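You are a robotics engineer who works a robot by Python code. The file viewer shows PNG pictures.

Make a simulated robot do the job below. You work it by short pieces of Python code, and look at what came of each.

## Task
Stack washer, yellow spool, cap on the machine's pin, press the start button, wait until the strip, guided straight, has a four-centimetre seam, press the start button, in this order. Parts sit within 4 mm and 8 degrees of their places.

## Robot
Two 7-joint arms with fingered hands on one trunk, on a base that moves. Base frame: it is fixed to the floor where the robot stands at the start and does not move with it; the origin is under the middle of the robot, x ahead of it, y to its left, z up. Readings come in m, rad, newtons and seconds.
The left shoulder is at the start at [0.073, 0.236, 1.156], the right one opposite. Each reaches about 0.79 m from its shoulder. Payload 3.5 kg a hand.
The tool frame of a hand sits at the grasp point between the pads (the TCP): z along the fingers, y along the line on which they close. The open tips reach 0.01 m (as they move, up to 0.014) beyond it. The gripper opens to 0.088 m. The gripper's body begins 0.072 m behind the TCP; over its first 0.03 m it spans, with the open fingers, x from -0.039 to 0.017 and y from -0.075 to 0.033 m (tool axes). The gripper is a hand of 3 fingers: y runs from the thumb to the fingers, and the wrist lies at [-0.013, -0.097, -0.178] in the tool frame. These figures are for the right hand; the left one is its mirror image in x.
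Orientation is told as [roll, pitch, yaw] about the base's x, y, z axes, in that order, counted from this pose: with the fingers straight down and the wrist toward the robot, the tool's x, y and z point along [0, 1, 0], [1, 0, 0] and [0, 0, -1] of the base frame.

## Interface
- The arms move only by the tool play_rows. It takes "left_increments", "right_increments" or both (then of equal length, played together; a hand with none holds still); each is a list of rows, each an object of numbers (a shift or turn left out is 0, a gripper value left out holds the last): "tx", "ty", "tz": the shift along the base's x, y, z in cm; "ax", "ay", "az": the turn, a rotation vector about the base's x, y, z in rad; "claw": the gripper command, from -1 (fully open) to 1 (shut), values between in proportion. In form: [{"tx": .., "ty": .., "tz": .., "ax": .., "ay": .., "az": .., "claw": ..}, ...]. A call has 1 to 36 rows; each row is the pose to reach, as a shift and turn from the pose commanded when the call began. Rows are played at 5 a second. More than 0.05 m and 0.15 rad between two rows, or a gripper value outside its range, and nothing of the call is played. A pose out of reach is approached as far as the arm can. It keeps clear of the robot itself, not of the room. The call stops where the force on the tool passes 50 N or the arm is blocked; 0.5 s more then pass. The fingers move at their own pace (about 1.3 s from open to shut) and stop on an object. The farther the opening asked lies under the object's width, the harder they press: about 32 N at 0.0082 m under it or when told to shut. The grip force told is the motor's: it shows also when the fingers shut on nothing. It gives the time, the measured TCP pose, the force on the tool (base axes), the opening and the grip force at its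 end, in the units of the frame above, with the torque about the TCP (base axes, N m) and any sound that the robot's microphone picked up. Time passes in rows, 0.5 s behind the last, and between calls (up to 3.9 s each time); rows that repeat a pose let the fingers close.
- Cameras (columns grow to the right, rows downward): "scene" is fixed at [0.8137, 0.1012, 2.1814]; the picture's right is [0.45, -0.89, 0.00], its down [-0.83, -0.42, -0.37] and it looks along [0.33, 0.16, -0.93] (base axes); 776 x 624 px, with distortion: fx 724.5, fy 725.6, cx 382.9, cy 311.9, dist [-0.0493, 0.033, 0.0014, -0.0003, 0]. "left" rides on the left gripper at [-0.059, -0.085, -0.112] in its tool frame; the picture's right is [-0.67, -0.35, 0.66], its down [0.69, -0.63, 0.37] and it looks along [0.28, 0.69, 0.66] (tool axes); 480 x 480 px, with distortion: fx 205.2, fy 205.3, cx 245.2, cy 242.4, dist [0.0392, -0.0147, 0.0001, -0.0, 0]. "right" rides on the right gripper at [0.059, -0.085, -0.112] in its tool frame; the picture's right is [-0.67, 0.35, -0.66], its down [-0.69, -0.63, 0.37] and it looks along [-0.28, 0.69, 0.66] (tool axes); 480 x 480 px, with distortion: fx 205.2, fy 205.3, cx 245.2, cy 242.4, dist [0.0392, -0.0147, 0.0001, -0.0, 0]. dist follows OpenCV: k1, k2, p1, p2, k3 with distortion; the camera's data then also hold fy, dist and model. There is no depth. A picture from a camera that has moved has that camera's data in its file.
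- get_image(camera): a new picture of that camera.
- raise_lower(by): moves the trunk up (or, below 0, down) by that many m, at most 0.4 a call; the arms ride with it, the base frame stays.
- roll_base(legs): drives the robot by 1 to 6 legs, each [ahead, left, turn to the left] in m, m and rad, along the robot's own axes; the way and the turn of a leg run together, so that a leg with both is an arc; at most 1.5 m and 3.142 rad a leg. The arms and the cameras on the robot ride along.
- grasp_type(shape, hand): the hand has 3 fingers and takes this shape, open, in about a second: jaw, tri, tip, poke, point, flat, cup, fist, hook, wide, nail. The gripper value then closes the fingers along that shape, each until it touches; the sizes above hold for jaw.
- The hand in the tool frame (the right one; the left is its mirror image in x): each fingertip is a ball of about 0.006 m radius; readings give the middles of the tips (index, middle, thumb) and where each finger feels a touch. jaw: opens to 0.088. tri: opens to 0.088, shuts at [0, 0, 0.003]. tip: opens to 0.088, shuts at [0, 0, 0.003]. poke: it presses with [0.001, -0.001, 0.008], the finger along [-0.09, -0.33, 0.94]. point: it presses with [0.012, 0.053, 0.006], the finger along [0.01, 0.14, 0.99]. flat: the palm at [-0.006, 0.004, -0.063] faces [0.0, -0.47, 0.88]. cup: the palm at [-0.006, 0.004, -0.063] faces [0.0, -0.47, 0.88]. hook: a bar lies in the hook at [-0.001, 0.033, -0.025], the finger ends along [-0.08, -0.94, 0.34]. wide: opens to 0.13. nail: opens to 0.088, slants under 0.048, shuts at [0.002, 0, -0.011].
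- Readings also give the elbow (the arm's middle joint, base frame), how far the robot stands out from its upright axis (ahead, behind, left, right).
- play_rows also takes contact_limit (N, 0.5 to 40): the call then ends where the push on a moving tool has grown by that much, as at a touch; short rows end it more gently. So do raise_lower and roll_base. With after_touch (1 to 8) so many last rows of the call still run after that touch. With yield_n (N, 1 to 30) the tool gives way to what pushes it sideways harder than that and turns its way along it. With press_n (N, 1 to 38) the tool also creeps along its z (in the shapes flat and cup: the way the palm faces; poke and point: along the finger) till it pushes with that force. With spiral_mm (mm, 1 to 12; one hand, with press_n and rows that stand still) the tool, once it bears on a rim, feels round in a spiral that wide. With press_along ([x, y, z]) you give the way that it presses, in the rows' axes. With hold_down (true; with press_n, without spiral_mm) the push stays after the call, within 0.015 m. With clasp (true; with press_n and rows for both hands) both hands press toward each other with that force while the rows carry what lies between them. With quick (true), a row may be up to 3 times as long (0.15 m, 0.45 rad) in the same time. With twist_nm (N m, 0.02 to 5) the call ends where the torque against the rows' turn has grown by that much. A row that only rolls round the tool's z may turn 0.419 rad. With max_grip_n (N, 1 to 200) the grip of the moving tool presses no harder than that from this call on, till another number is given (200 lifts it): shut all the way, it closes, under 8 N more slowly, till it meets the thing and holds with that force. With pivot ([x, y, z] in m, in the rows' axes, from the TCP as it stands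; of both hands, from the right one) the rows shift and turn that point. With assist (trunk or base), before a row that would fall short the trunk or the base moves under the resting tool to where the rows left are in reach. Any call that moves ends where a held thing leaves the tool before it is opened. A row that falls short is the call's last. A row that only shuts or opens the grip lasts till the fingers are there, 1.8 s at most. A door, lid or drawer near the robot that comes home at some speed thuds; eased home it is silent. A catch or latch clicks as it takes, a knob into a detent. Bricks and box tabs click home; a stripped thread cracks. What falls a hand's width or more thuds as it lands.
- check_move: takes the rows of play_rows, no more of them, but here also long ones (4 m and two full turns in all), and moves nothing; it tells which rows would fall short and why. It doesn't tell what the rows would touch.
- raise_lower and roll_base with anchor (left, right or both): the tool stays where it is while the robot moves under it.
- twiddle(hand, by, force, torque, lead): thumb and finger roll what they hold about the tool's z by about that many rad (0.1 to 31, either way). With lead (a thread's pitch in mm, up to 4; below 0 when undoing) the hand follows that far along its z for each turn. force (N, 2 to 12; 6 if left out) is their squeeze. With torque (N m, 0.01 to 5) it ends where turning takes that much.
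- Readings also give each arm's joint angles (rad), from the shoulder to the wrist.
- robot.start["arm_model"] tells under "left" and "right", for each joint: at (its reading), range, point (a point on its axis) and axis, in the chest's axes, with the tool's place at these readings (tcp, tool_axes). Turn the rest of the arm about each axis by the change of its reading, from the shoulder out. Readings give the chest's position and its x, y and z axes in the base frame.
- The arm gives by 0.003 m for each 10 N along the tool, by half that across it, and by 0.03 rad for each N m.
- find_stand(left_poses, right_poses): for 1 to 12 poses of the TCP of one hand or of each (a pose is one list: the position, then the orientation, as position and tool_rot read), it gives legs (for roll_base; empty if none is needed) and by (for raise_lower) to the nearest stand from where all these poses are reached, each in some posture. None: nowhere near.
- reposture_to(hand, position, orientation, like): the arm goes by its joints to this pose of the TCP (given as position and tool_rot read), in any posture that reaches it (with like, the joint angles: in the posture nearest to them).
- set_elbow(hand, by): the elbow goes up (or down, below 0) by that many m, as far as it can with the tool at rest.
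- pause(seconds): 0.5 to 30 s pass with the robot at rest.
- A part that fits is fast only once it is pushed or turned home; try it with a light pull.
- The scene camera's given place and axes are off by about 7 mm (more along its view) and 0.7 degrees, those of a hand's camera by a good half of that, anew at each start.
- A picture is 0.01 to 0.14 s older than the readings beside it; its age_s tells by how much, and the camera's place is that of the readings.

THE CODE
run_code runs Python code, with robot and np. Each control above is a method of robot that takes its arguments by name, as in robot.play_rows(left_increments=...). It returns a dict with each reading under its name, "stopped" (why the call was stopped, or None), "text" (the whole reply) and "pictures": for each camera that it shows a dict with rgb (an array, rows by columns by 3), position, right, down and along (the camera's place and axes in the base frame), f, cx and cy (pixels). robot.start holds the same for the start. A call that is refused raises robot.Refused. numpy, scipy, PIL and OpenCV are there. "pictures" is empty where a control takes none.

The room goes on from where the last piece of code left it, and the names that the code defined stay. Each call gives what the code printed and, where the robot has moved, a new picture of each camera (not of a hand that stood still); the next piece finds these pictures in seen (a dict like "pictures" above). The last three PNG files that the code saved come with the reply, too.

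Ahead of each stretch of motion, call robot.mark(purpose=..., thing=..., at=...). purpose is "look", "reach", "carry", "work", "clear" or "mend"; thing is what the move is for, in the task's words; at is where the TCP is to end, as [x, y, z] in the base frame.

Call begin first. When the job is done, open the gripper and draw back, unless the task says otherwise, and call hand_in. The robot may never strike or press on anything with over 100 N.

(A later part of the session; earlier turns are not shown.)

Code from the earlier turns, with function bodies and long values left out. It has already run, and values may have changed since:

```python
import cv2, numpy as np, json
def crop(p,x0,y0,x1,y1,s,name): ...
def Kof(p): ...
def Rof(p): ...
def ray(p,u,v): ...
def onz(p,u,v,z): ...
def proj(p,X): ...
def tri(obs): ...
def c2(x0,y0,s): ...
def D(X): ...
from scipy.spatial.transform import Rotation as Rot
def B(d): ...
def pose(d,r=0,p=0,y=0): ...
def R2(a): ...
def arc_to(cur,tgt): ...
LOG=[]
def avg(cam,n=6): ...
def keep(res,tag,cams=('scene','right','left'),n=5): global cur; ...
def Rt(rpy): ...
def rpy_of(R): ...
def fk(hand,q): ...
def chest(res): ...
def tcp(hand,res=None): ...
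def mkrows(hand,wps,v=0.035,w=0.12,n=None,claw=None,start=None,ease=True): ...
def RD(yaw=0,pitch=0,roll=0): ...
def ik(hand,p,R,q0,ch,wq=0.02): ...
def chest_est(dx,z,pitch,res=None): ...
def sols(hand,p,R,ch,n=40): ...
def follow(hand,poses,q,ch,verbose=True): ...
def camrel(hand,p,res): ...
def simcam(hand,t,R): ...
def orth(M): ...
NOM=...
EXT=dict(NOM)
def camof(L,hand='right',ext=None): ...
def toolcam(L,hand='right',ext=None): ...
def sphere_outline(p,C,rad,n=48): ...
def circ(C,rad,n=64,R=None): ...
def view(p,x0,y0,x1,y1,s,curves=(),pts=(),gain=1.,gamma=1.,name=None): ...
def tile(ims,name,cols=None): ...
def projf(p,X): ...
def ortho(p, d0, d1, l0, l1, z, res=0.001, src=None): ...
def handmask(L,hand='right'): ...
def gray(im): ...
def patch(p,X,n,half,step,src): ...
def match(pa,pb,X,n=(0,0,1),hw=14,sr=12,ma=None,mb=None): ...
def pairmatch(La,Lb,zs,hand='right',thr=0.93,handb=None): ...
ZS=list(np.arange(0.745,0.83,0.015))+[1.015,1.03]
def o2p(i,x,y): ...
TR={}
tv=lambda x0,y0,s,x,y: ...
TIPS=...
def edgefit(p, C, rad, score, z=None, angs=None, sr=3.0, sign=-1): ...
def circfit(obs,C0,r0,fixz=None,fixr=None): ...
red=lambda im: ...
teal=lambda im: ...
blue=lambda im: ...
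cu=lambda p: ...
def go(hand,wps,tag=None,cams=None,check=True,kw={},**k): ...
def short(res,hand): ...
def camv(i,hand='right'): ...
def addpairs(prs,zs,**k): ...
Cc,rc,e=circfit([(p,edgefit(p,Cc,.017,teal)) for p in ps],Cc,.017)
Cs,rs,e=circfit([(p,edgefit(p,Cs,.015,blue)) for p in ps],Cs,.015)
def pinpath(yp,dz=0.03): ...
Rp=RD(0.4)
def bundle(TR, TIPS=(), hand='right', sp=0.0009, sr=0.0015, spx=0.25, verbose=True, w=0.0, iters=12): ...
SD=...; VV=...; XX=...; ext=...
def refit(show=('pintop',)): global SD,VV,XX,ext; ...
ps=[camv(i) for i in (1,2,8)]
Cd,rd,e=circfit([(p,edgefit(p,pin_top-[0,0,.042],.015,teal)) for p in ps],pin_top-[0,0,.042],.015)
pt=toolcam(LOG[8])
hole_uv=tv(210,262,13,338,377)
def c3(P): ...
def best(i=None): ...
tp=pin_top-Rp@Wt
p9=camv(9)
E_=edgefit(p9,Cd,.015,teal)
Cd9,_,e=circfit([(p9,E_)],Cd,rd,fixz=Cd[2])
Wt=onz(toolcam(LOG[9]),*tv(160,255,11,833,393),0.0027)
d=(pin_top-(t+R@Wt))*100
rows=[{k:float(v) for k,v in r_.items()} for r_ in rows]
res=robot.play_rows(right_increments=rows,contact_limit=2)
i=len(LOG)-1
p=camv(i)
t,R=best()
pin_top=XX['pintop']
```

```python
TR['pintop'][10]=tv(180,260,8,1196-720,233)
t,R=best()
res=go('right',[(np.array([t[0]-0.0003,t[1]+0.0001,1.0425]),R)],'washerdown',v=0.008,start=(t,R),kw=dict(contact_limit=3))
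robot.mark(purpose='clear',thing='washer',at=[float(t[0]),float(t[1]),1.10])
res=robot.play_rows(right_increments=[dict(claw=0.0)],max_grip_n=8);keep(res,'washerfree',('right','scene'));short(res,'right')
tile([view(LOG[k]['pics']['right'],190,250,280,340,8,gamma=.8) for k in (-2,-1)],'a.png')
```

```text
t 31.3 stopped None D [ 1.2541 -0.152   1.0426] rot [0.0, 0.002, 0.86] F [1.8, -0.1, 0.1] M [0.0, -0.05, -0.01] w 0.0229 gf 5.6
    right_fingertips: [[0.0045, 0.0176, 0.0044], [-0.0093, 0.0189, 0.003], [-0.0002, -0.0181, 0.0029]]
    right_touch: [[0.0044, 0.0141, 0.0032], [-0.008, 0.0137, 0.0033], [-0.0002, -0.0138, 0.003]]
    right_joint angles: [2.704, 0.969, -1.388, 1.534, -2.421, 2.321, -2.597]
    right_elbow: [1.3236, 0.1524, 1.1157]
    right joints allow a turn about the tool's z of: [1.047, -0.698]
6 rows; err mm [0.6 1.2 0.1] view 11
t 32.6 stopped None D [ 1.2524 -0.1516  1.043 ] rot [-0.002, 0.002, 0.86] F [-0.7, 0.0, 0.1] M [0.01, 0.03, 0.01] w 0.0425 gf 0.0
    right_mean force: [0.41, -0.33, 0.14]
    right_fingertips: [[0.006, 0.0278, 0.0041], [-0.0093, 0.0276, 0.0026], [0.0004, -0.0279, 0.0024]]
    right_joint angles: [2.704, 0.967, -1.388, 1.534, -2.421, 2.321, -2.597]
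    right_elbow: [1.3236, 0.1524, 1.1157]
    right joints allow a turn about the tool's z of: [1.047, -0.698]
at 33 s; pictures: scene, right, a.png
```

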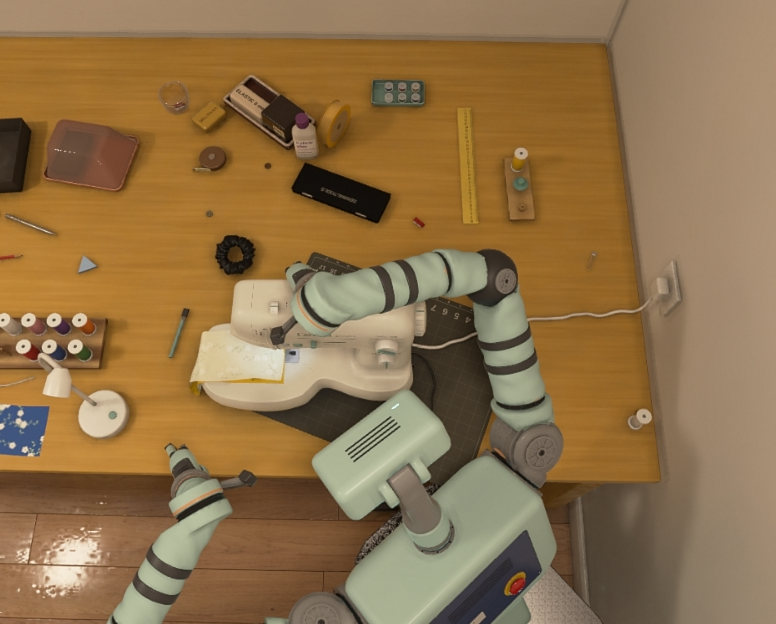

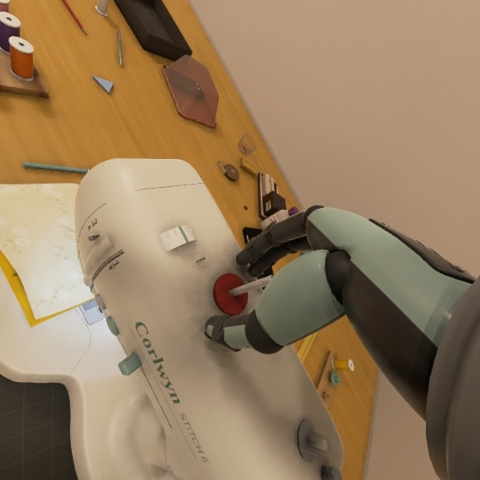

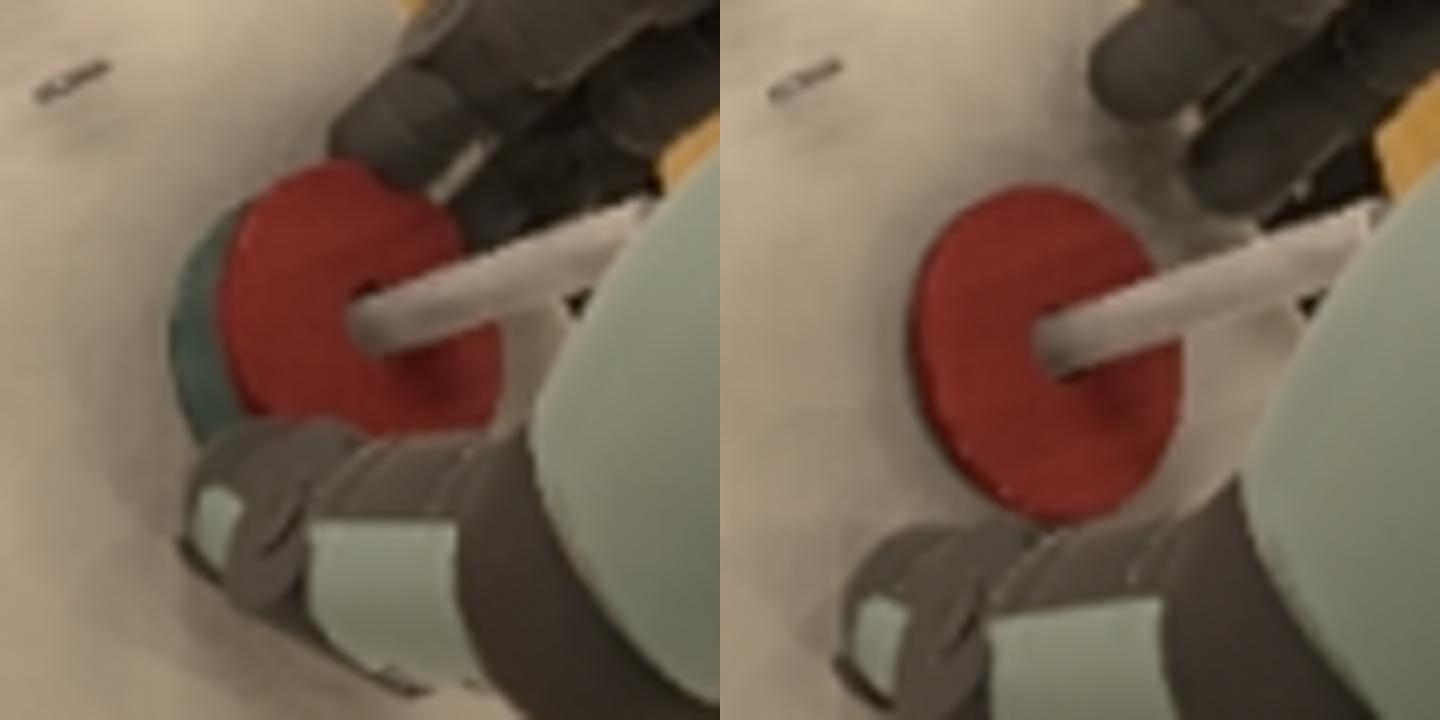

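```python
ps=[camv(i) for i in (3,4,5,6)]
Cc,rc,e=circfit([(p,edgefit(p,Cc,.017,teal)) for p in ps],Cc,.017);print('cap',D(Cc),rc,e)
Cs,rs,e=circfit([(p,edgefit(p,Cs,.015,blue)) for p in ps],Cs,.015);print('spool',D(Cs),rs,e)
t,R=best()
for ys in (-0.2,-0.35):
    Rs_=RD(ys);ts=Cs+[0,0,-0.015]-Rs_@np.array([-0.002,0,0.003])
    wp=[(t+[0,0,0.03],R),(t+[0,0,0.058],R),(B([1.44,-.37,1.07]),RD(-0.1)),(B([1.66,-.565,0.90]),Rs_),(ts+[0,0,0.035],Rs_)]
    rows=mkrows('right',wp+[(ts,None),(ts+[0,0,0.06],None)],start=(t,R));print(ys,len(rows),robot.check_move(right_increments=rows)['text'])
    follow('right',[tcp('right')]+wp+[(ts,Rs_),(ts+[0,0,0.06],Rs_),(B([1.44,-.37,1.09]),RD(-0.1)),(pin_top+[0,0,0.06],Rp)],cur['right_joint angles'],chest(cur))
for dz in (0.05,0.06,0.07,0.08,0.09):
    print(dz,robot.check_move(right_increments=mkrows('right',[(pin_top+[0,0,dz],R),(pin_top+B([0.015,-0.055,dz]),RD(0.3))]))['text'].split('\n')[0])
```

```text
cap [ 1.6385 -0.5902  0.7777] 0.01732110969023227 0.2982326645633025
spool [ 1.6921 -0.5886  0.8166] 0.014709153279535727 0.22717787826054026
-0.2 31 every row is in reach
right fingertips at the last pose, as now bent (base frame): [[1.802, 0.243, 0.86], [1.806, 0.229, 0.861], [1.749, 0.224, 0.861]]
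[ 1.253 -0.151  1.073] [ 2.76  0.93 -1.42  1.42 -2.41  2.34 -2.69] 0.0 0.0 [ 1.242 -0.451  1.132] -0.453
[ 1.253 -0.151  1.101] [ 2.83  0.9  -1.46  1.3  -2.4   2.36 -2.78] 0.0 0.0 [ 1.227 -0.447  1.145] -0.45
[ 1.44 -0.37  1.07] [ 2.92  1.48 -1.77  1.48 -2.63  2.45 -2.89] 0.0 0.0 [ 1.271 -0.608  1.099] -0.608
[ 1.66  -0.565  0.9  ] [ 2.36  1.7  -1.78  0.95 -2.15  1.49 -2.91] 0.0 0.0 [ 1.298 -0.652  1.014] -0.668
[ 1.693 -0.587  0.84 ] [ 2.12  1.62 -1.77  0.75 -1.9   1.25 -2.93] 0.0 0.0 [ 1.314 -0.632  0.992] -0.65
[ 1.693 -0.587  0.805] [ 2.03  1.64 -1.77  0.81 -1.85  1.15 -2.84] 0.0 0.0 [ 1.314 -0.638  0.982] -0.638
[ 1.693 -0.587  0.865] [ 2.2   1.6  -1.8   0.68 -1.91  1.31 -3.  ] 0.0 0.0 [ 1.314 -0.624  1.   ] -0.637
[ 1.44 -0.37  1.09] [ 2.97  1.43 -1.81  1.4  -2.63  2.46 -2.95] 0.0 0.0 [ 1.265 -0.601  1.111] -0.666
[ 1.254 -0.154  1.135] [ 2.9   0.85 -1.5   1.15 -2.4   2.39 -2.91] 0.0 0.0 [ 1.208 -0.443  1.159] -0.587
-0.35 31 every row is in reach
right fingertips at the last pose, as now bent (base frame): [[1.804, 0.239, 0.86], [1.805, 0.224, 0.861], [1.748, 0.228, 0.861]]
[ 1.253 -0.151  1.073] [ 2.76  0.93 -1.42  1.42 -2.41  2.34 -2.69] 0.0 0.0 [ 1.242 -0.451  1.132] -0.453
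[ 1.253 -0.151  1.101] [ 2.83  0.9  -1.46  1.3  -2.4   2.36 -2.78] 0.0 0.0 [ 1.227 -0.447  1.145] -0.45
[ 1.44 -0.37  1.07] [ 2.92  1.48 -1.77  1.48 -2.63  2.45 -2.89] 0.0 0.0 [ 1.271 -0.608  1.099] -0.608
[ 1.66  -0.565  0.9  ] [ 2.35  1.67 -1.78  0.93 -2.25  1.57 -2.78] 0.0 0.0 [ 1.302 -0.642  1.015] -0.661
[ 1.693 -0.587  0.84 ] [ 2.12  1.59 -1.75  0.73 -2.02  1.33 -2.78] 0.0 0.0 [ 1.317 -0.623  0.991] -0.641
[ 1.693 -0.587  0.805] [ 2.03  1.61 -1.75  0.79 -1.98  1.24 -2.69] 0.0 0.0 [ 1.318 -0.63   0.98 ] -0.63
[ 1.693 -0.587  0.865] [ 2.18  1.56 -1.75  0.66 -2.05  1.39 -2.86] 0.0 0.0 [ 1.318 -0.614  0.998] -0.629
[ 1.44 -0.37  1.09] [ 2.96  1.43 -1.8   1.4  -2.63  2.47 -2.96] 0.0 0.0 [ 1.265 -0.601  1.111] -0.66
[ 1.254 -0.154  1.135] [ 2.89  0.85 -1.49  1.15 -2.41  2.4  -2.91] 0.0 0.0 [ 1.208 -0.443  1.159] -0.587
0.05 every row is in reach
0.06 every row is in reach
0.07 every row is in reach
0.08 every row is in reach
0.09 right hand would fall short: row 5, 6, 7, 8 (row 5: joint 1, 7 at its end (1 is at the shoulder); short by 0.004 m and 0.0 rad; another posture of the arm reaches the last pose; with assist the robot looks for a place from which the rows are in reach)
at 33 s; pictures: scene
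```

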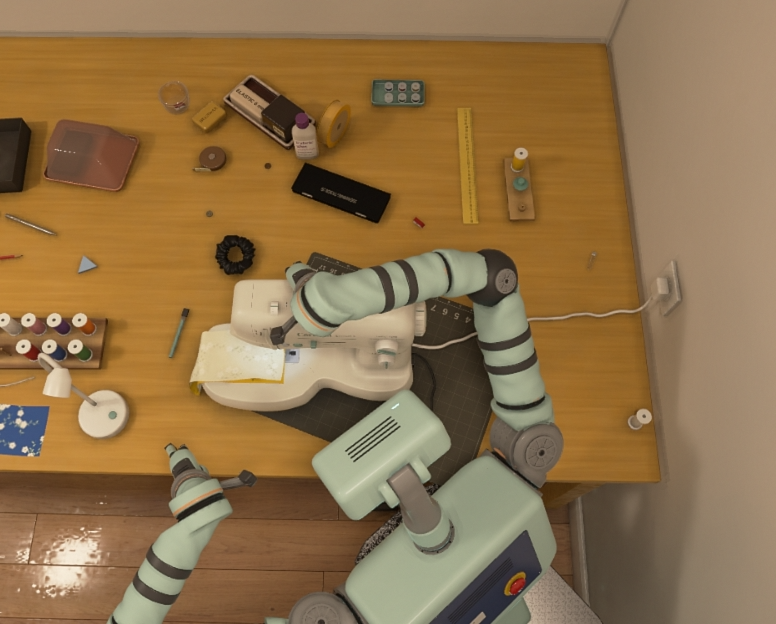

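```python
robot.mark(purpose='reach',thing='yellow spool',at=[float(x) for x in ts])
res=go('right',wp,'prespool',start=(t,R));i=len(LOG)-1
addpairs(((4,i),(5,i),(3,i)),ZS[:6]);refit()
p=camv(i);ps=[camv(k) for k in (3,4,5,6,i)]
Cs,rs,e=circfit([(q,edgefit(q,Cs,.015,blue)) for q in ps],Cs,.015);print('spool',D(Cs),rs,e)
t,R=best();print('in tool',R.T@(Cs-t))
view(p,150,235,275,365,8,[projf(p,circ(Cs,rs)),projf(p,circ(Cs-[0,0,.053],rs)),projf(p,circ(Cc,rc))],gamma=.7,name='a.png');
```

```text
t 38.7 stopped None D [ 1.6947 -0.5889  0.8394] rot [-0.003, 0.003, 0.109] F [-0.1, 0.5, 0.6] M [-0.03, -0.02, -0.02] w 0.0423 gf 0.1
    right_fingertips: [[0.006, 0.0278, 0.0041], [-0.0093, 0.0276, 0.0026], [0.0001, -0.0295, 0.0029]]
    right_joint angles: [2.108, 1.599, -1.717, 0.735, -2.053, 1.347, -2.793]
    right_elbow: [1.4555, 0.0263, 0.9882]
    right joints allow a turn about the tool's z of: [0.349, -0.175]
28 rows; err mm [ 2.7 -1.1 -0.2] view 13
4 13 19; 5 13 55; 3 13 9; 
ext [-0.7   6.53  0.37  5.01 -4.85  4.46] sd [0.66 0.98 1.11 1.38 1.15 1.2 ] med px 0.020157379038664658 pose rms 0.41 0.91
pintop [1.1907 0.4229 1.0756] [ 1.2542 -0.154   1.0756] [1.03 0.79 1.33]
spool [ 1.6927 -0.5889  0.8166] 0.0148383474014862 0.2795927932421688
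in tool [-0.0005 -0.0009  0.0207]
at 39 s; pictures: scene, right, a.png
```

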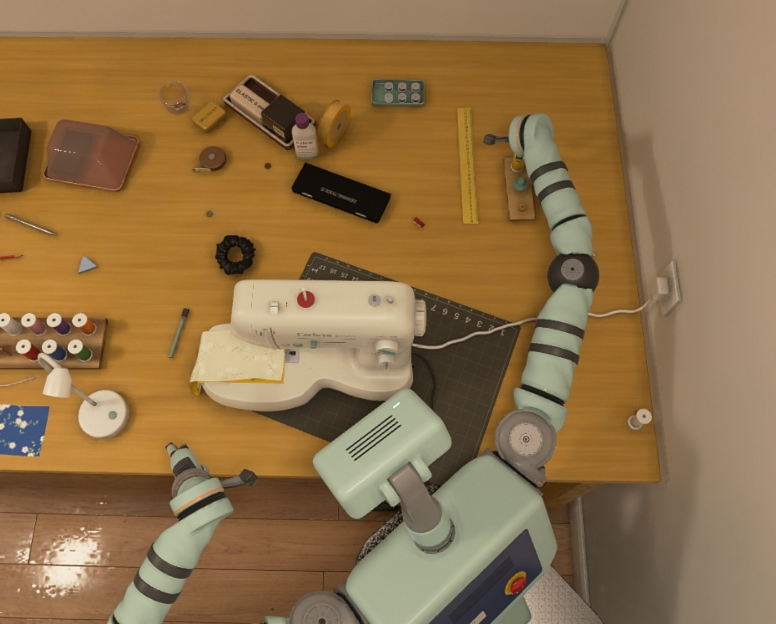

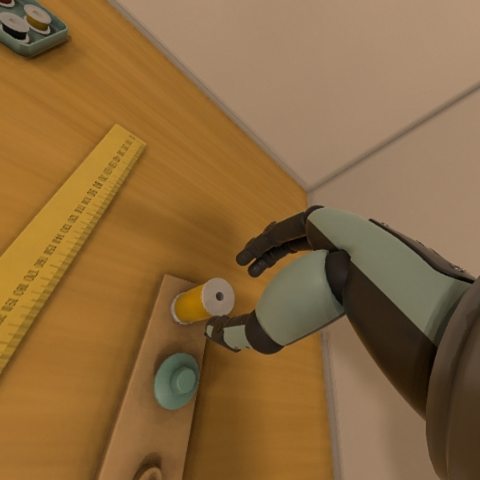

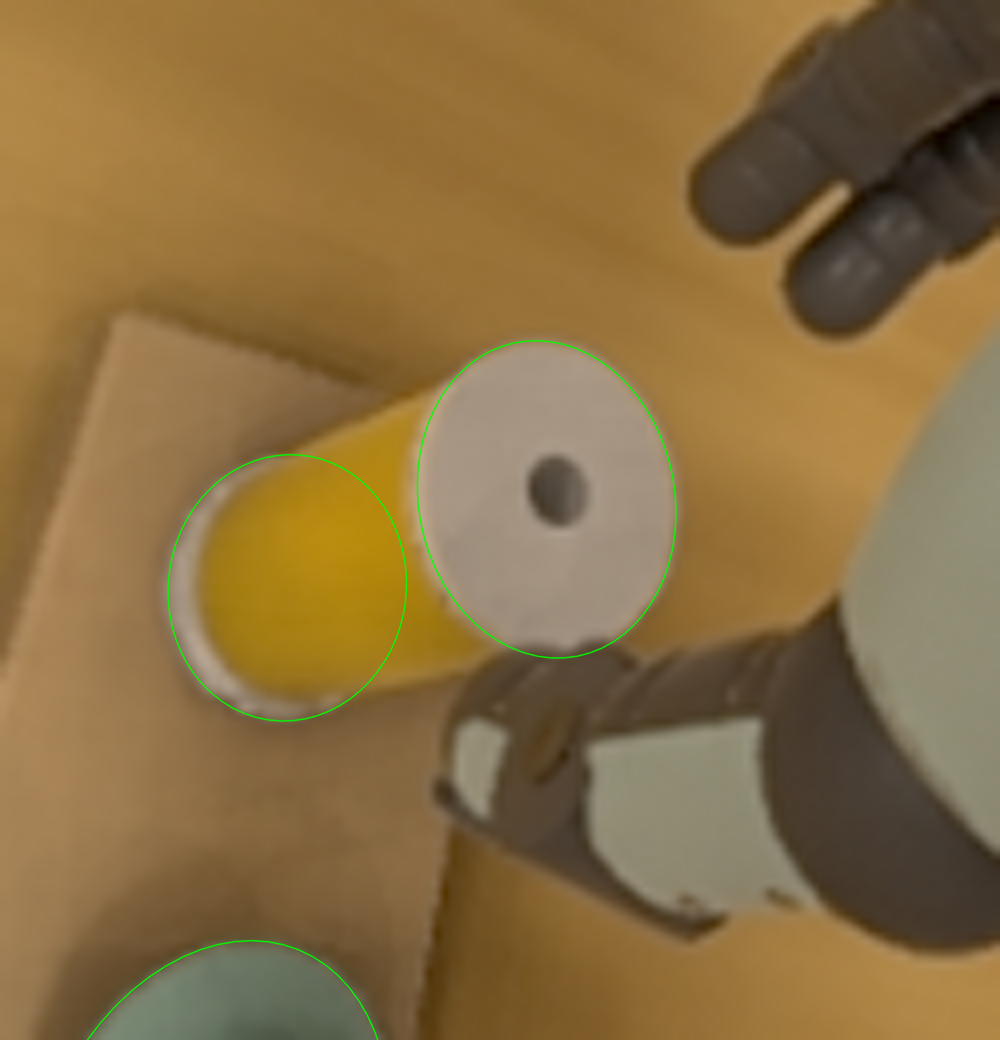

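```python
ts=Cs+[0,0,-0.015]-Rs_@np.array([-0.002,0.0,0.003])
res=go('right',[(ts,Rs_)],'atspool',v=0.012,start=best(),kw=dict(contact_limit=4));i=len(LOG)-1
addpairs(((13,i),(5,i)),ZS[:6]);refit();t,R=best();print('in tool',R.T@(Cs-t))
if res['stopped'] is None and np.abs((R.T@(Cs-t))[:2]-[-0.002,0]).max()<0.002:
    res=robot.play_rows(right_increments=[dict(claw=0.7),dict(claw=0.7)],max_grip_n=10);keep(res,'gripspool',('right','scene'));short(res,'right')
p=camv(i);q=dict(p);q['rgb']=LOG[-1]['pics']['right']['rgb']
tile([view(z,175,245,275,345,8,[projf(p,circ(Cs,rs)),projf(p,circ(Cs-[0,0,.053],rs))],gamma=.7) for z in (p,q)],'a.png')
```

```text
t 41.0 stopped None D [ 1.6919 -0.587   0.8062] rot [-0.004, -0.007, 0.118] F [0.3, -0.1, 0.1] M [0.01, -0.01, 0.02] w 0.0423 gf 0.1
    right_fingertips: [[0.006, 0.0278, 0.0041], [-0.0093, 0.0276, 0.0026], [0.0001, -0.0295, 0.0029]]
    right_joint angles: [2.03, 1.634, -1.709, 0.841, -2.035, 1.264, -2.679]
    right_elbow: [1.4617, 0.0153, 0.9807]
    right joints allow a turn about the tool's z of: [0.524, -0.175]
5 rows; err mm [-1.4 -0.7  1.6] view 14
13 14 92; 5 14 49; 
ext [-0.63  6.38  0.34  5.44 -4.65  4.37] sd [0.66 0.98 1.11 1.36 1.14 1.17] med px 0.018778866183723153 pose rms 0.44 0.91
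pintop [1.1907 0.4228 1.0757] [ 1.2541 -0.154   1.0757] [1.03 0.79 1.33]
in tool [-0.0026  0.002  -0.0109]
at 41 s; pictures: scene, right, a.png
```

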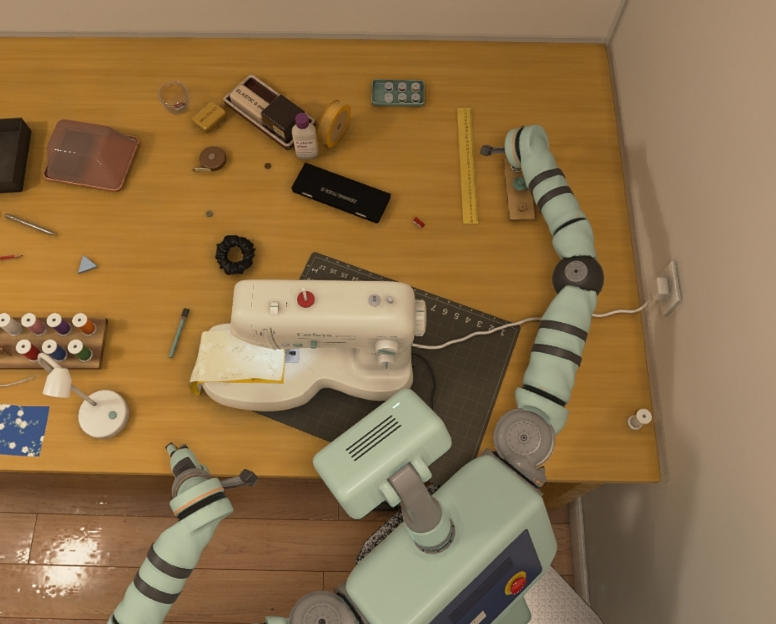

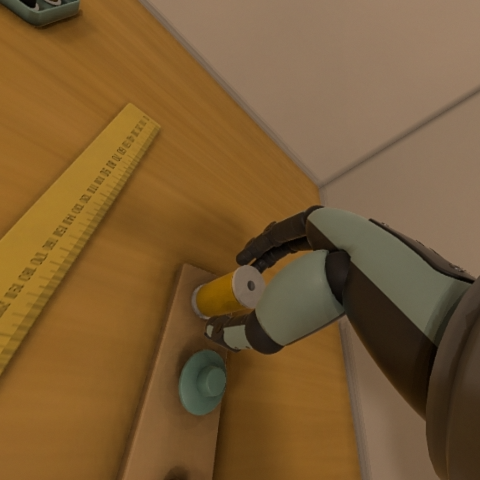

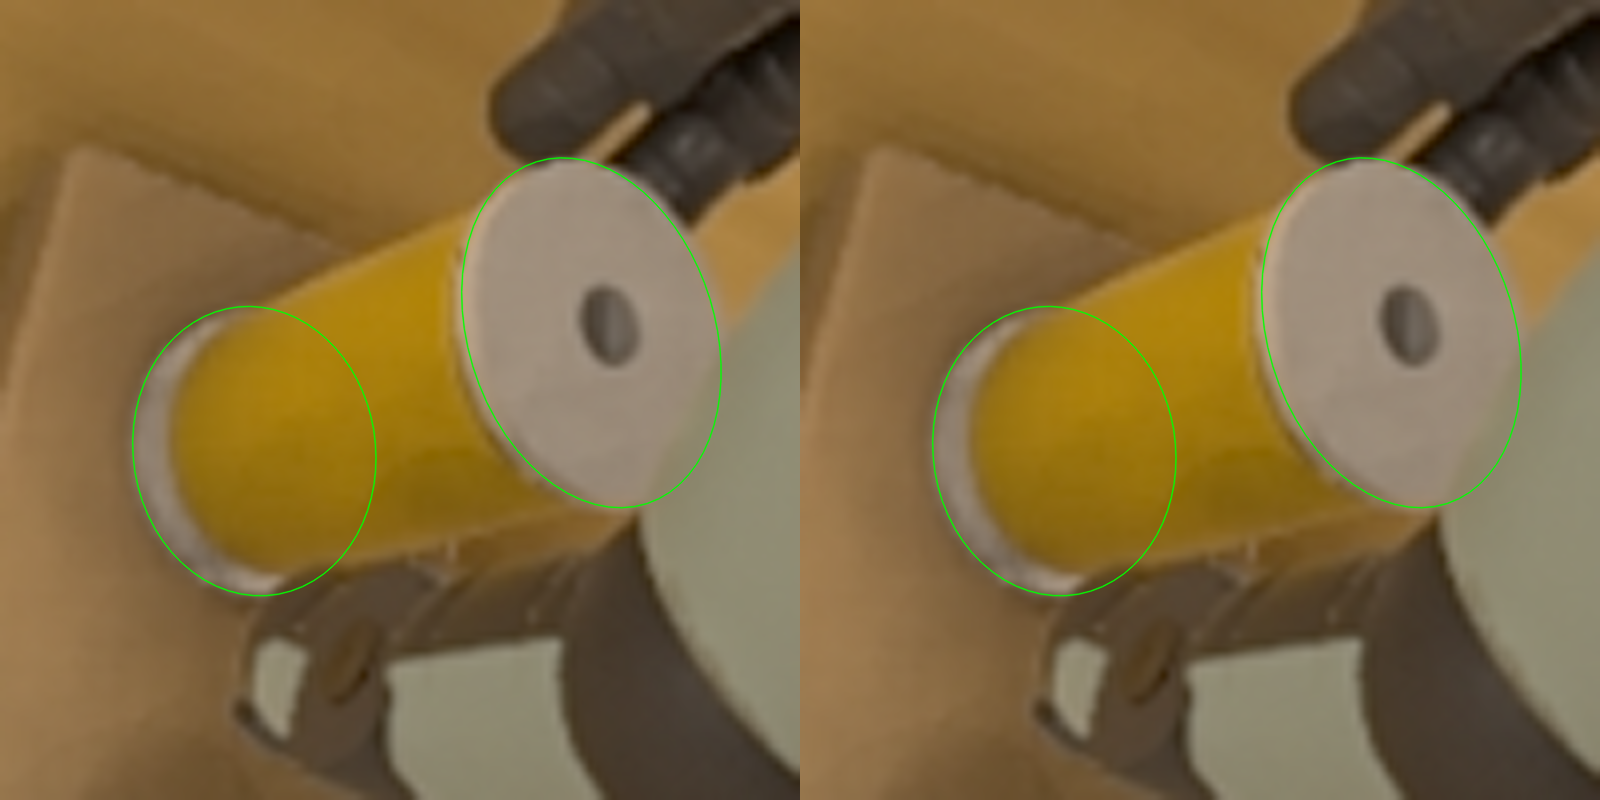

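```python
d=R@np.array([-0.0003,0.0015,0])*100
row=dict(tx=float(d[0]),ty=float(d[1]),tz=-0.05)
res=robot.play_rows(right_increments=[dict(row,claw=0.1),dict(row,claw=0.7),dict(row,claw=0.7),dict(row,claw=0.7),dict(row,claw=0.7)],max_grip_n=10);keep(res,'gripspool',('right','scene'));short(res,'right')
i=len(LOG)-1;addpairs(((14,i),(13,i)),ZS[:1]);refit();t,R=best();print('in tool',R.T@(Cs-t))
p=camv(i)
tile([view(p,175,245,275,345,8,[projf(p,circ(Cs,rs)),projf(p,circ(Cs-[0,0,.053],rs))],gamma=.7),view(p,175,245,275,345,8,gamma=.7)],'a.png')
```

```text
t 42.7 stopped None D [ 1.6912 -0.5869  0.8065] rot [-0.002, -0.007, 0.118] F [0.7, -0.3, 0.6] M [0.05, 0.0, -0.01] w 0.0257 gf 7.1
    right_mean force: [0.12, 0.07, -0.11]
    right_fingertips: [[0.006, 0.0178, 0.0039], [-0.0082, 0.0196, 0.0023], [-0.0003, -0.0166, 0.0017]]
    right_touch: [[0.003, 0.0143, 0.0027], [-0.0077, 0.0145, 0.0028], [0.0007, -0.0126, 0.0024]]
    right_joint angles: [2.026, 1.632, -1.707, 0.833, -2.03, 1.26, -2.684]
    right_elbow: [1.4614, 0.0162, 0.9814]
    right joints allow a turn about the tool's z of: [0.524, -0.175]
14 15 12; 13 15 77; 
ext [-0.59  6.39  0.36  5.49 -4.53  4.19] sd [0.66 0.98 1.11 1.35 1.13 1.16] med px 0.018842486965780836 pose rms 0.43 0.88
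pintop [1.1907 0.4228 1.0757] [ 1.2541 -0.154   1.0757] [1.03 0.79 1.33]
in tool [-0.0017  0.0017 -0.0104]
at 43 s; pictures: scene, right, a.png
```

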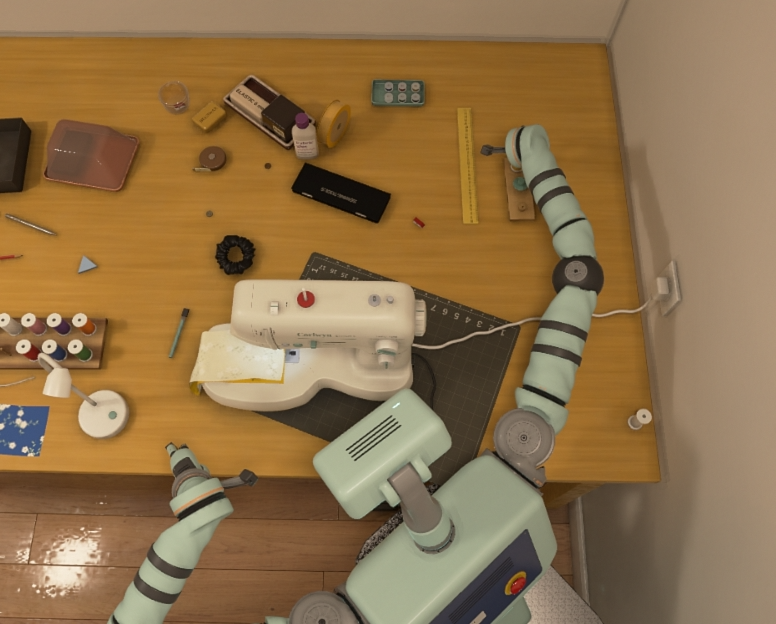

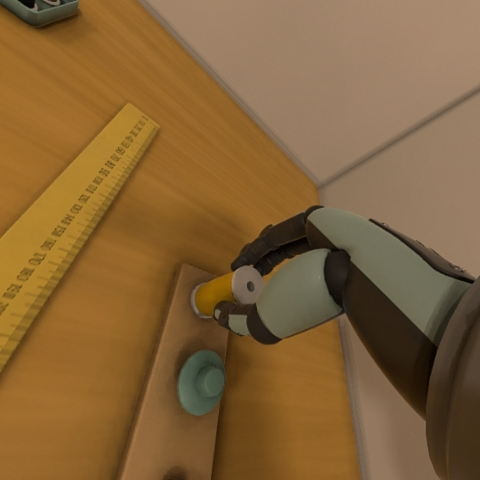

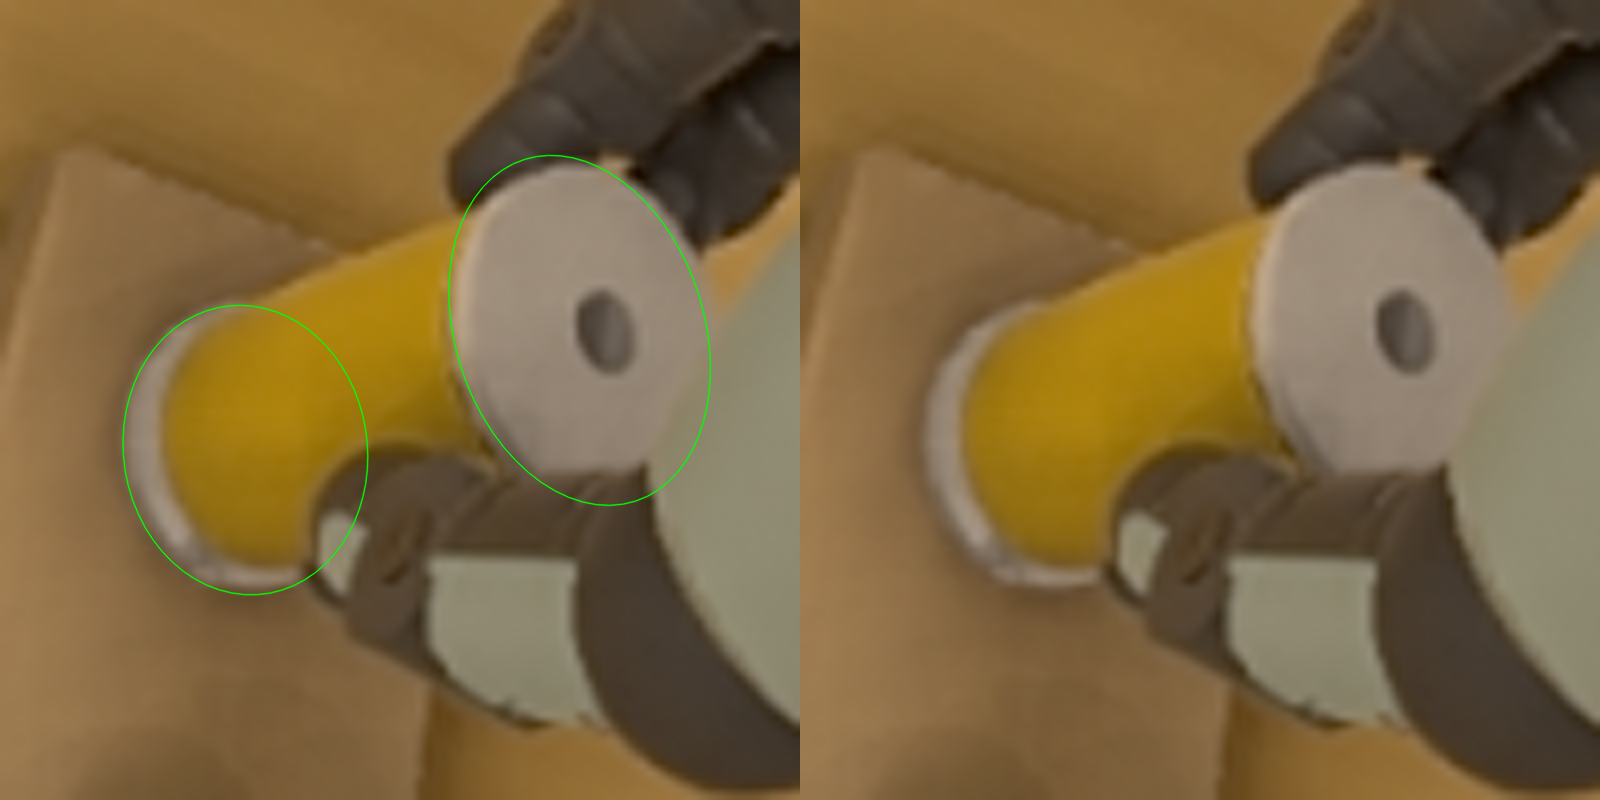

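```python
pin_top=XX['pintop'];t,R=best()
Sb=R.T@(Cs-[0,0,0.053]-t);print('bottom flange middle in tool',Sb)
tp=pin_top-Rp@(Sb+[0,0,0.0012])
robot.mark(purpose='carry',thing='yellow spool',at=[float(x) for x in tp-[0,0,0.039]])
lift=[dict(tz=z) for z in (0.4,1.1,2.2,3.6)]
rows=mkrows('right',[(t+[0,0,0.06],R),(B([1.63,-.545,0.93]),RD(-0.35)),(B([1.44,-.36,1.09]),RD(-0.15)),(tp+B([0.012,-0.045,0.018]),RD(0.33))],start=(t+[0,0,0.036],R))
for r_ in rows: r_['tz']+=3.6
rows=lift+rows
tx=robot.check_move(right_increments=rows)['text'];print(len(rows),tx)
if tx.startswith('every'):
    res=robot.play_rows(right_increments=rows);keep(res,'spoolnearpin',('right','scene'));short(res,'right');i=len(LOG)-1;print(i)
    addpairs(((8,i),(9,i)),ZS);refit();p=camv(i)
    view(p,130,240,275,345,9,[projf(p,circ(XX['pintop'],.0025))],gamma=.8,name='a.png');
```

```text
bottom flange middle in tool [-0.0016  0.0013  0.0426]
29 every row is in reach
right fingertips at the last pose, as now bent (base frame): [[1.229, 0.406, 1.134], [1.24, 0.396, 1.134], [1.209, 0.377, 1.135]]
t 49.5 stopped None D [ 1.2649 -0.1974  1.135 ] rot [0.005, 0.007, 0.788] F [-0.5, 0.0, -0.7] M [0.01, 0.02, 0.01] w 0.0242 gf 10.3
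    right_fingertips: [[0.0057, 0.0175, 0.0027], [-0.0108, 0.0182, 0.003], [0.002, -0.0164, 0.0024]]
    right_touch: [[0.0039, 0.0144, 0.0027], [-0.0086, 0.0152, 0.0025], [0.0012, -0.0119, 0.0015]]
    right_joint angles: [2.971, 0.972, -1.56, 1.272, -2.405, 2.471, -2.902]
    right_elbow: [1.3042, 0.1092, 1.1597]
    right joints allow a turn about the tool's z of: [0.349, -0.349]
16
8 16 110; 9 16 49; 
ext [-0.63  6.5   0.48  5.52 -4.24  4.41] sd [0.65 0.97 1.11 1.33 1.11 1.15] med px 0.01937821551358354 pose rms 0.42 0.96
pintop [1.1906 0.4228 1.0756] [ 1.2541 -0.154   1.0756] [1.01 0.76 1.32]
at 50 s; pictures: scene, right, a.png
```

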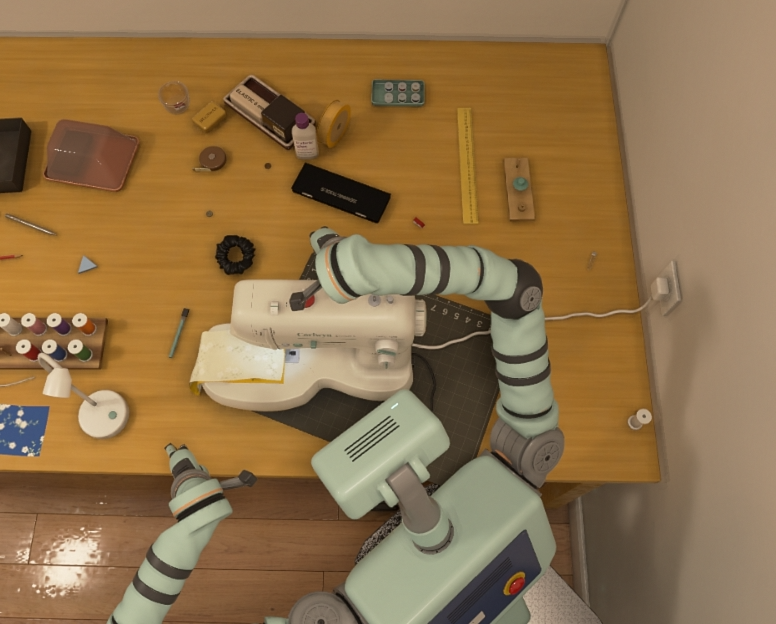

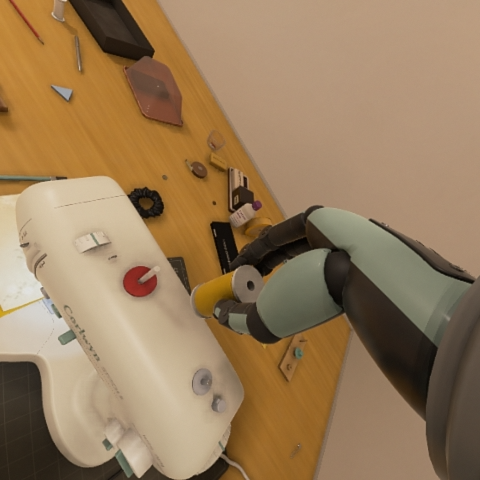

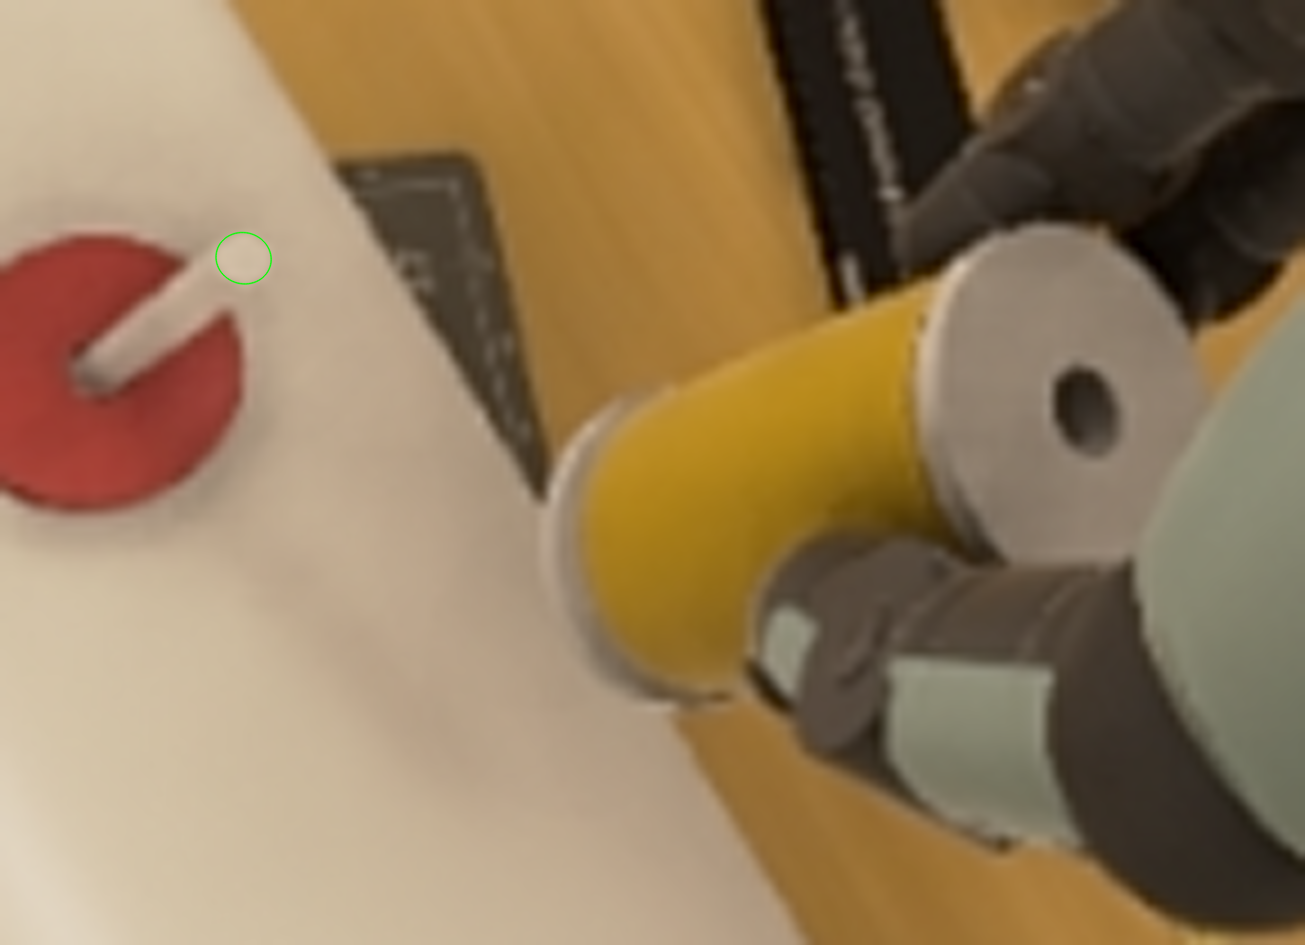

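```python
yel=lambda im:(im[...,0]-im[...,2]*1.25)/(im.sum(-1)+20)*300
def nearangs(p,C,half=1.2,n=25,off=0):
    d=p['position']-C;a0=np.arctan2(d[1],d[0])+off;return a0+np.linspace(-half,half,n)
Cb=Cs-[0,0,0.0515]
ob=[(q,edgefit(q,Cb,.0135,yel,angs=nearangs(q,Cb,1.1),sr=2.2)) for q in [camv(k) for k in (4,5,6,13,14)]]
Cb,rb,e=circfit(ob,Cb,.0135);print('body bottom',D(Cb),rb,e,'top',D(Cs))
Cb2,rb2,e=circfit(ob,Cb,.0135,fixr=0.0135);print('body bottom',D(Cb2),rb2,e)
def blob(p,uv,rad=7,score=lambda im:-im.sum(-1)):
    u0,v0=np.round(uv).astype(int);im=cv2.resize(score(p['rgb'][v0-rad:v0+rad+1,u0-rad:u0+rad+1].astype(np.float32)),None,fx=8,fy=8,interpolation=cv2.INTER_CUBIC)
    bg=np.median(np.r_[im[0],im[-1],im[:,0],im[:,-1]]);m=(im>bg+0.22*(im.max()-bg)).astype(np.uint8)
    cn=max(cv2.findContours(m,cv2.RETR_EXTERNAL,cv2.CHAIN_APPROX_NONE)[0],key=len);(x,y),ax,an=cv2.fitEllipse(cn)
    return np.array([u0-rad+(x+.5)/8-.5,v0-rad+(y+.5)/8-.5]),np.array(ax)/8
TR['bore']={}
for k in (4,5,6,13,14):
    q=camv(k);uv,ax=blob(q,projf(q,Cs+[0,0,.0012]),rad=5 if k<7 else 8);TR['bore'][k]=uv;print(k,uv,ax,ax[1]*np.linalg.norm(Cs-q['position'])/205)
refit(('bore','pintop'))
t15,R15=best(15);t14,R14=best(14)
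ztop=(R15.T@(XX['bore']-t15))[2];zb=(R15.T@(Cb-t15))[2];print('tool z top,bottom',ztop,zb)
def spool_in_hand(k,guess=(-0.0016,0.001)):
    pt=toolcam(LOG[k]);uv,ax=blob(pt,projf(pt,np.array([*guess,ztop])),8);top=onz(pt,*uv,ztop)
    C=np.array([*guess,zb])
    for _ in range(2):
        E_=edgefit(pt,C,rb,yel,angs=nearangs(pt,C,1.1),sr=2.2);C,_,e=circfit([(pt,E_)],C,rb,fixz=zb,fixr=rb)
    ax=(C-top)/np.linalg.norm(C-top);print(k,'top',top*1e3,'bot',C*1e3,'e',round(e,2),len(E_),'tilt deg',np.degrees(ax[:2]));return top,C,ax
for k in (14,15,16): top_,bot_,ax_=spool_in_hand(k)
print('expected 14: top',R14.T@(XX['bore']-t14)*1e3,'bot',R14.T@(Cb-t14)*1e3)
```

```text
body bottom [ 1.6925 -0.5889  0.7668] 0.012612709799875535 0.16079411146095907 top [ 1.6927 -0.5889  0.8166]
body bottom [ 1.6931 -0.5895  0.767 ] 0.0135 0.23185395397448738
4 [243.9185 229.4193] [3.4652 5.4215] 0.007501871619218467
5 [248.418  164.7911] [4.1693 8.6182] 0.008173428319575004
6 [267.958  146.8892] [3.7706 9.2736] 0.008399526908624695
13 [219.1271 295.9491] [7.8554 9.363 ] 0.007507399953407216
14 [250.6462 285.3034] [ 7.5454 10.8839] 0.0075702412854771525
ext [-0.6   6.4   0.45  5.78 -4.22  4.41] sd [0.65 0.97 1.11 1.31 1.1  1.15] med px 0.018885931606405393 pose rms 0.45 0.96
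bore [1.7773 0.2297 0.8175] [ 1.6925 -0.5891  0.8175] [1.08 0.71 1.27]
pintop [1.1906 0.4228 1.0757] [ 1.254  -0.154   1.0757] [1.   0.76 1.32]
tool z top,bottom -0.011446005795299374 0.03925654467105373
14 top [ -3.1644   2.2665 -11.446 ] bot [-2.7315  1.7673 39.259 ] e 0.09 25 tilt deg [ 0.4891 -0.564 ]
15 top [ -3.101    1.4473 -11.446 ] bot [-1.6929  1.6936 39.2596] e 0.15 25 tilt deg [1.5905 0.2782]
16 top [ -2.7857   2.0575 -11.446 ] bot [-1.3502  1.3349 39.2598] e 0.18 25 tilt deg [ 1.6213 -0.8162]
expected 14: top [ -2.7236   1.9079 -11.8614] bot [-2.3238  1.4293 38.8402]
at 50 s; pictures: none, as the robot has not moved
```

```python
def level(R,ax):
    a_=R@ax;v=np.cross(a_,[0,0,-1.]);return Rot.from_rotvec(v/np.linalg.norm(v)*np.arcsin(np.linalg.norm(v))).as_matrix()@R
pin_top=XX['pintop'];Sb=top_+ax_*0.055;Rq=level(Rp,ax_)
res=go('right',[(pin_top-Rq@Sb+[0,0,0.008],Rq)],'spoolabove',v=0.02,start=best());i=len(LOG)-1
addpairs(((16,i),(9,i),(10,i)),ZS);refit();p=camv(i);t,R=best();pin_top=XX['pintop']
top_,bot_,ax_=spool_in_hand(i);Sb=top_+ax_*0.055
print('pin - bottom mm',(pin_top-(t+R@Sb))*1e3,'axis',R@ax_)
view(p,160,255,275,345,10,[projf(p,circ(pin_top,.0025)),projf(p,circ(t+R@Sb,.0035)),projf(p,circ(t+R@Sb,.0147)),projf(p,circ(pin_top-[0,0,.0395],.0025))],gamma=.8,name='a.png');
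```

```text
t 50.8 stopped None D [ 1.2517 -0.152   1.1279] rot [-0.033, -0.013, 0.867] F [0.7, -0.1, -0.5] M [0.0, -0.02, 0.02] w 0.0242 gf 10.3
    right_fingertips: [[0.0057, 0.0175, 0.0027], [-0.0108, 0.0182, 0.003], [0.002, -0.0164, 0.0024]]
    right_touch: [[0.0043, 0.0133, 0.0032], [-0.0081, 0.015, 0.0035], [0.001, -0.0123, 0.0022]]
    right_joint angles: [2.925, 0.845, -1.536, 1.173, -2.389, 2.393, -2.904]
    right_elbow: [1.2751, 0.1387, 1.1575]
    right joints allow a turn about the tool's z of: [0.524, -0.349]
4 rows; err mm [0.1 0.6 0.8] view 17
16 17 54; 9 17 121; 10 17 117; 
ext [-0.56  6.39  0.47  5.75 -4.11  4.42] sd [0.65 0.96 1.1  1.3  1.08 1.14] med px 0.02083995605232758 pose rms 0.45 0.95
pintop [1.1906 0.4229 1.0755] [ 1.2541 -0.1539  1.0755] [1.   0.74 1.3 ]
17 top [ -2.77     2.0583 -11.446 ] bot [-1.2763  1.3053 39.2593] e 0.16 25 tilt deg [ 1.687  -0.8504]
pin - bottom mm [-0.9469  0.5194 -8.6461] axis [ 0.0014 -0.0041 -1.    ]
at 51 s; pictures: scene, right, a.png
```

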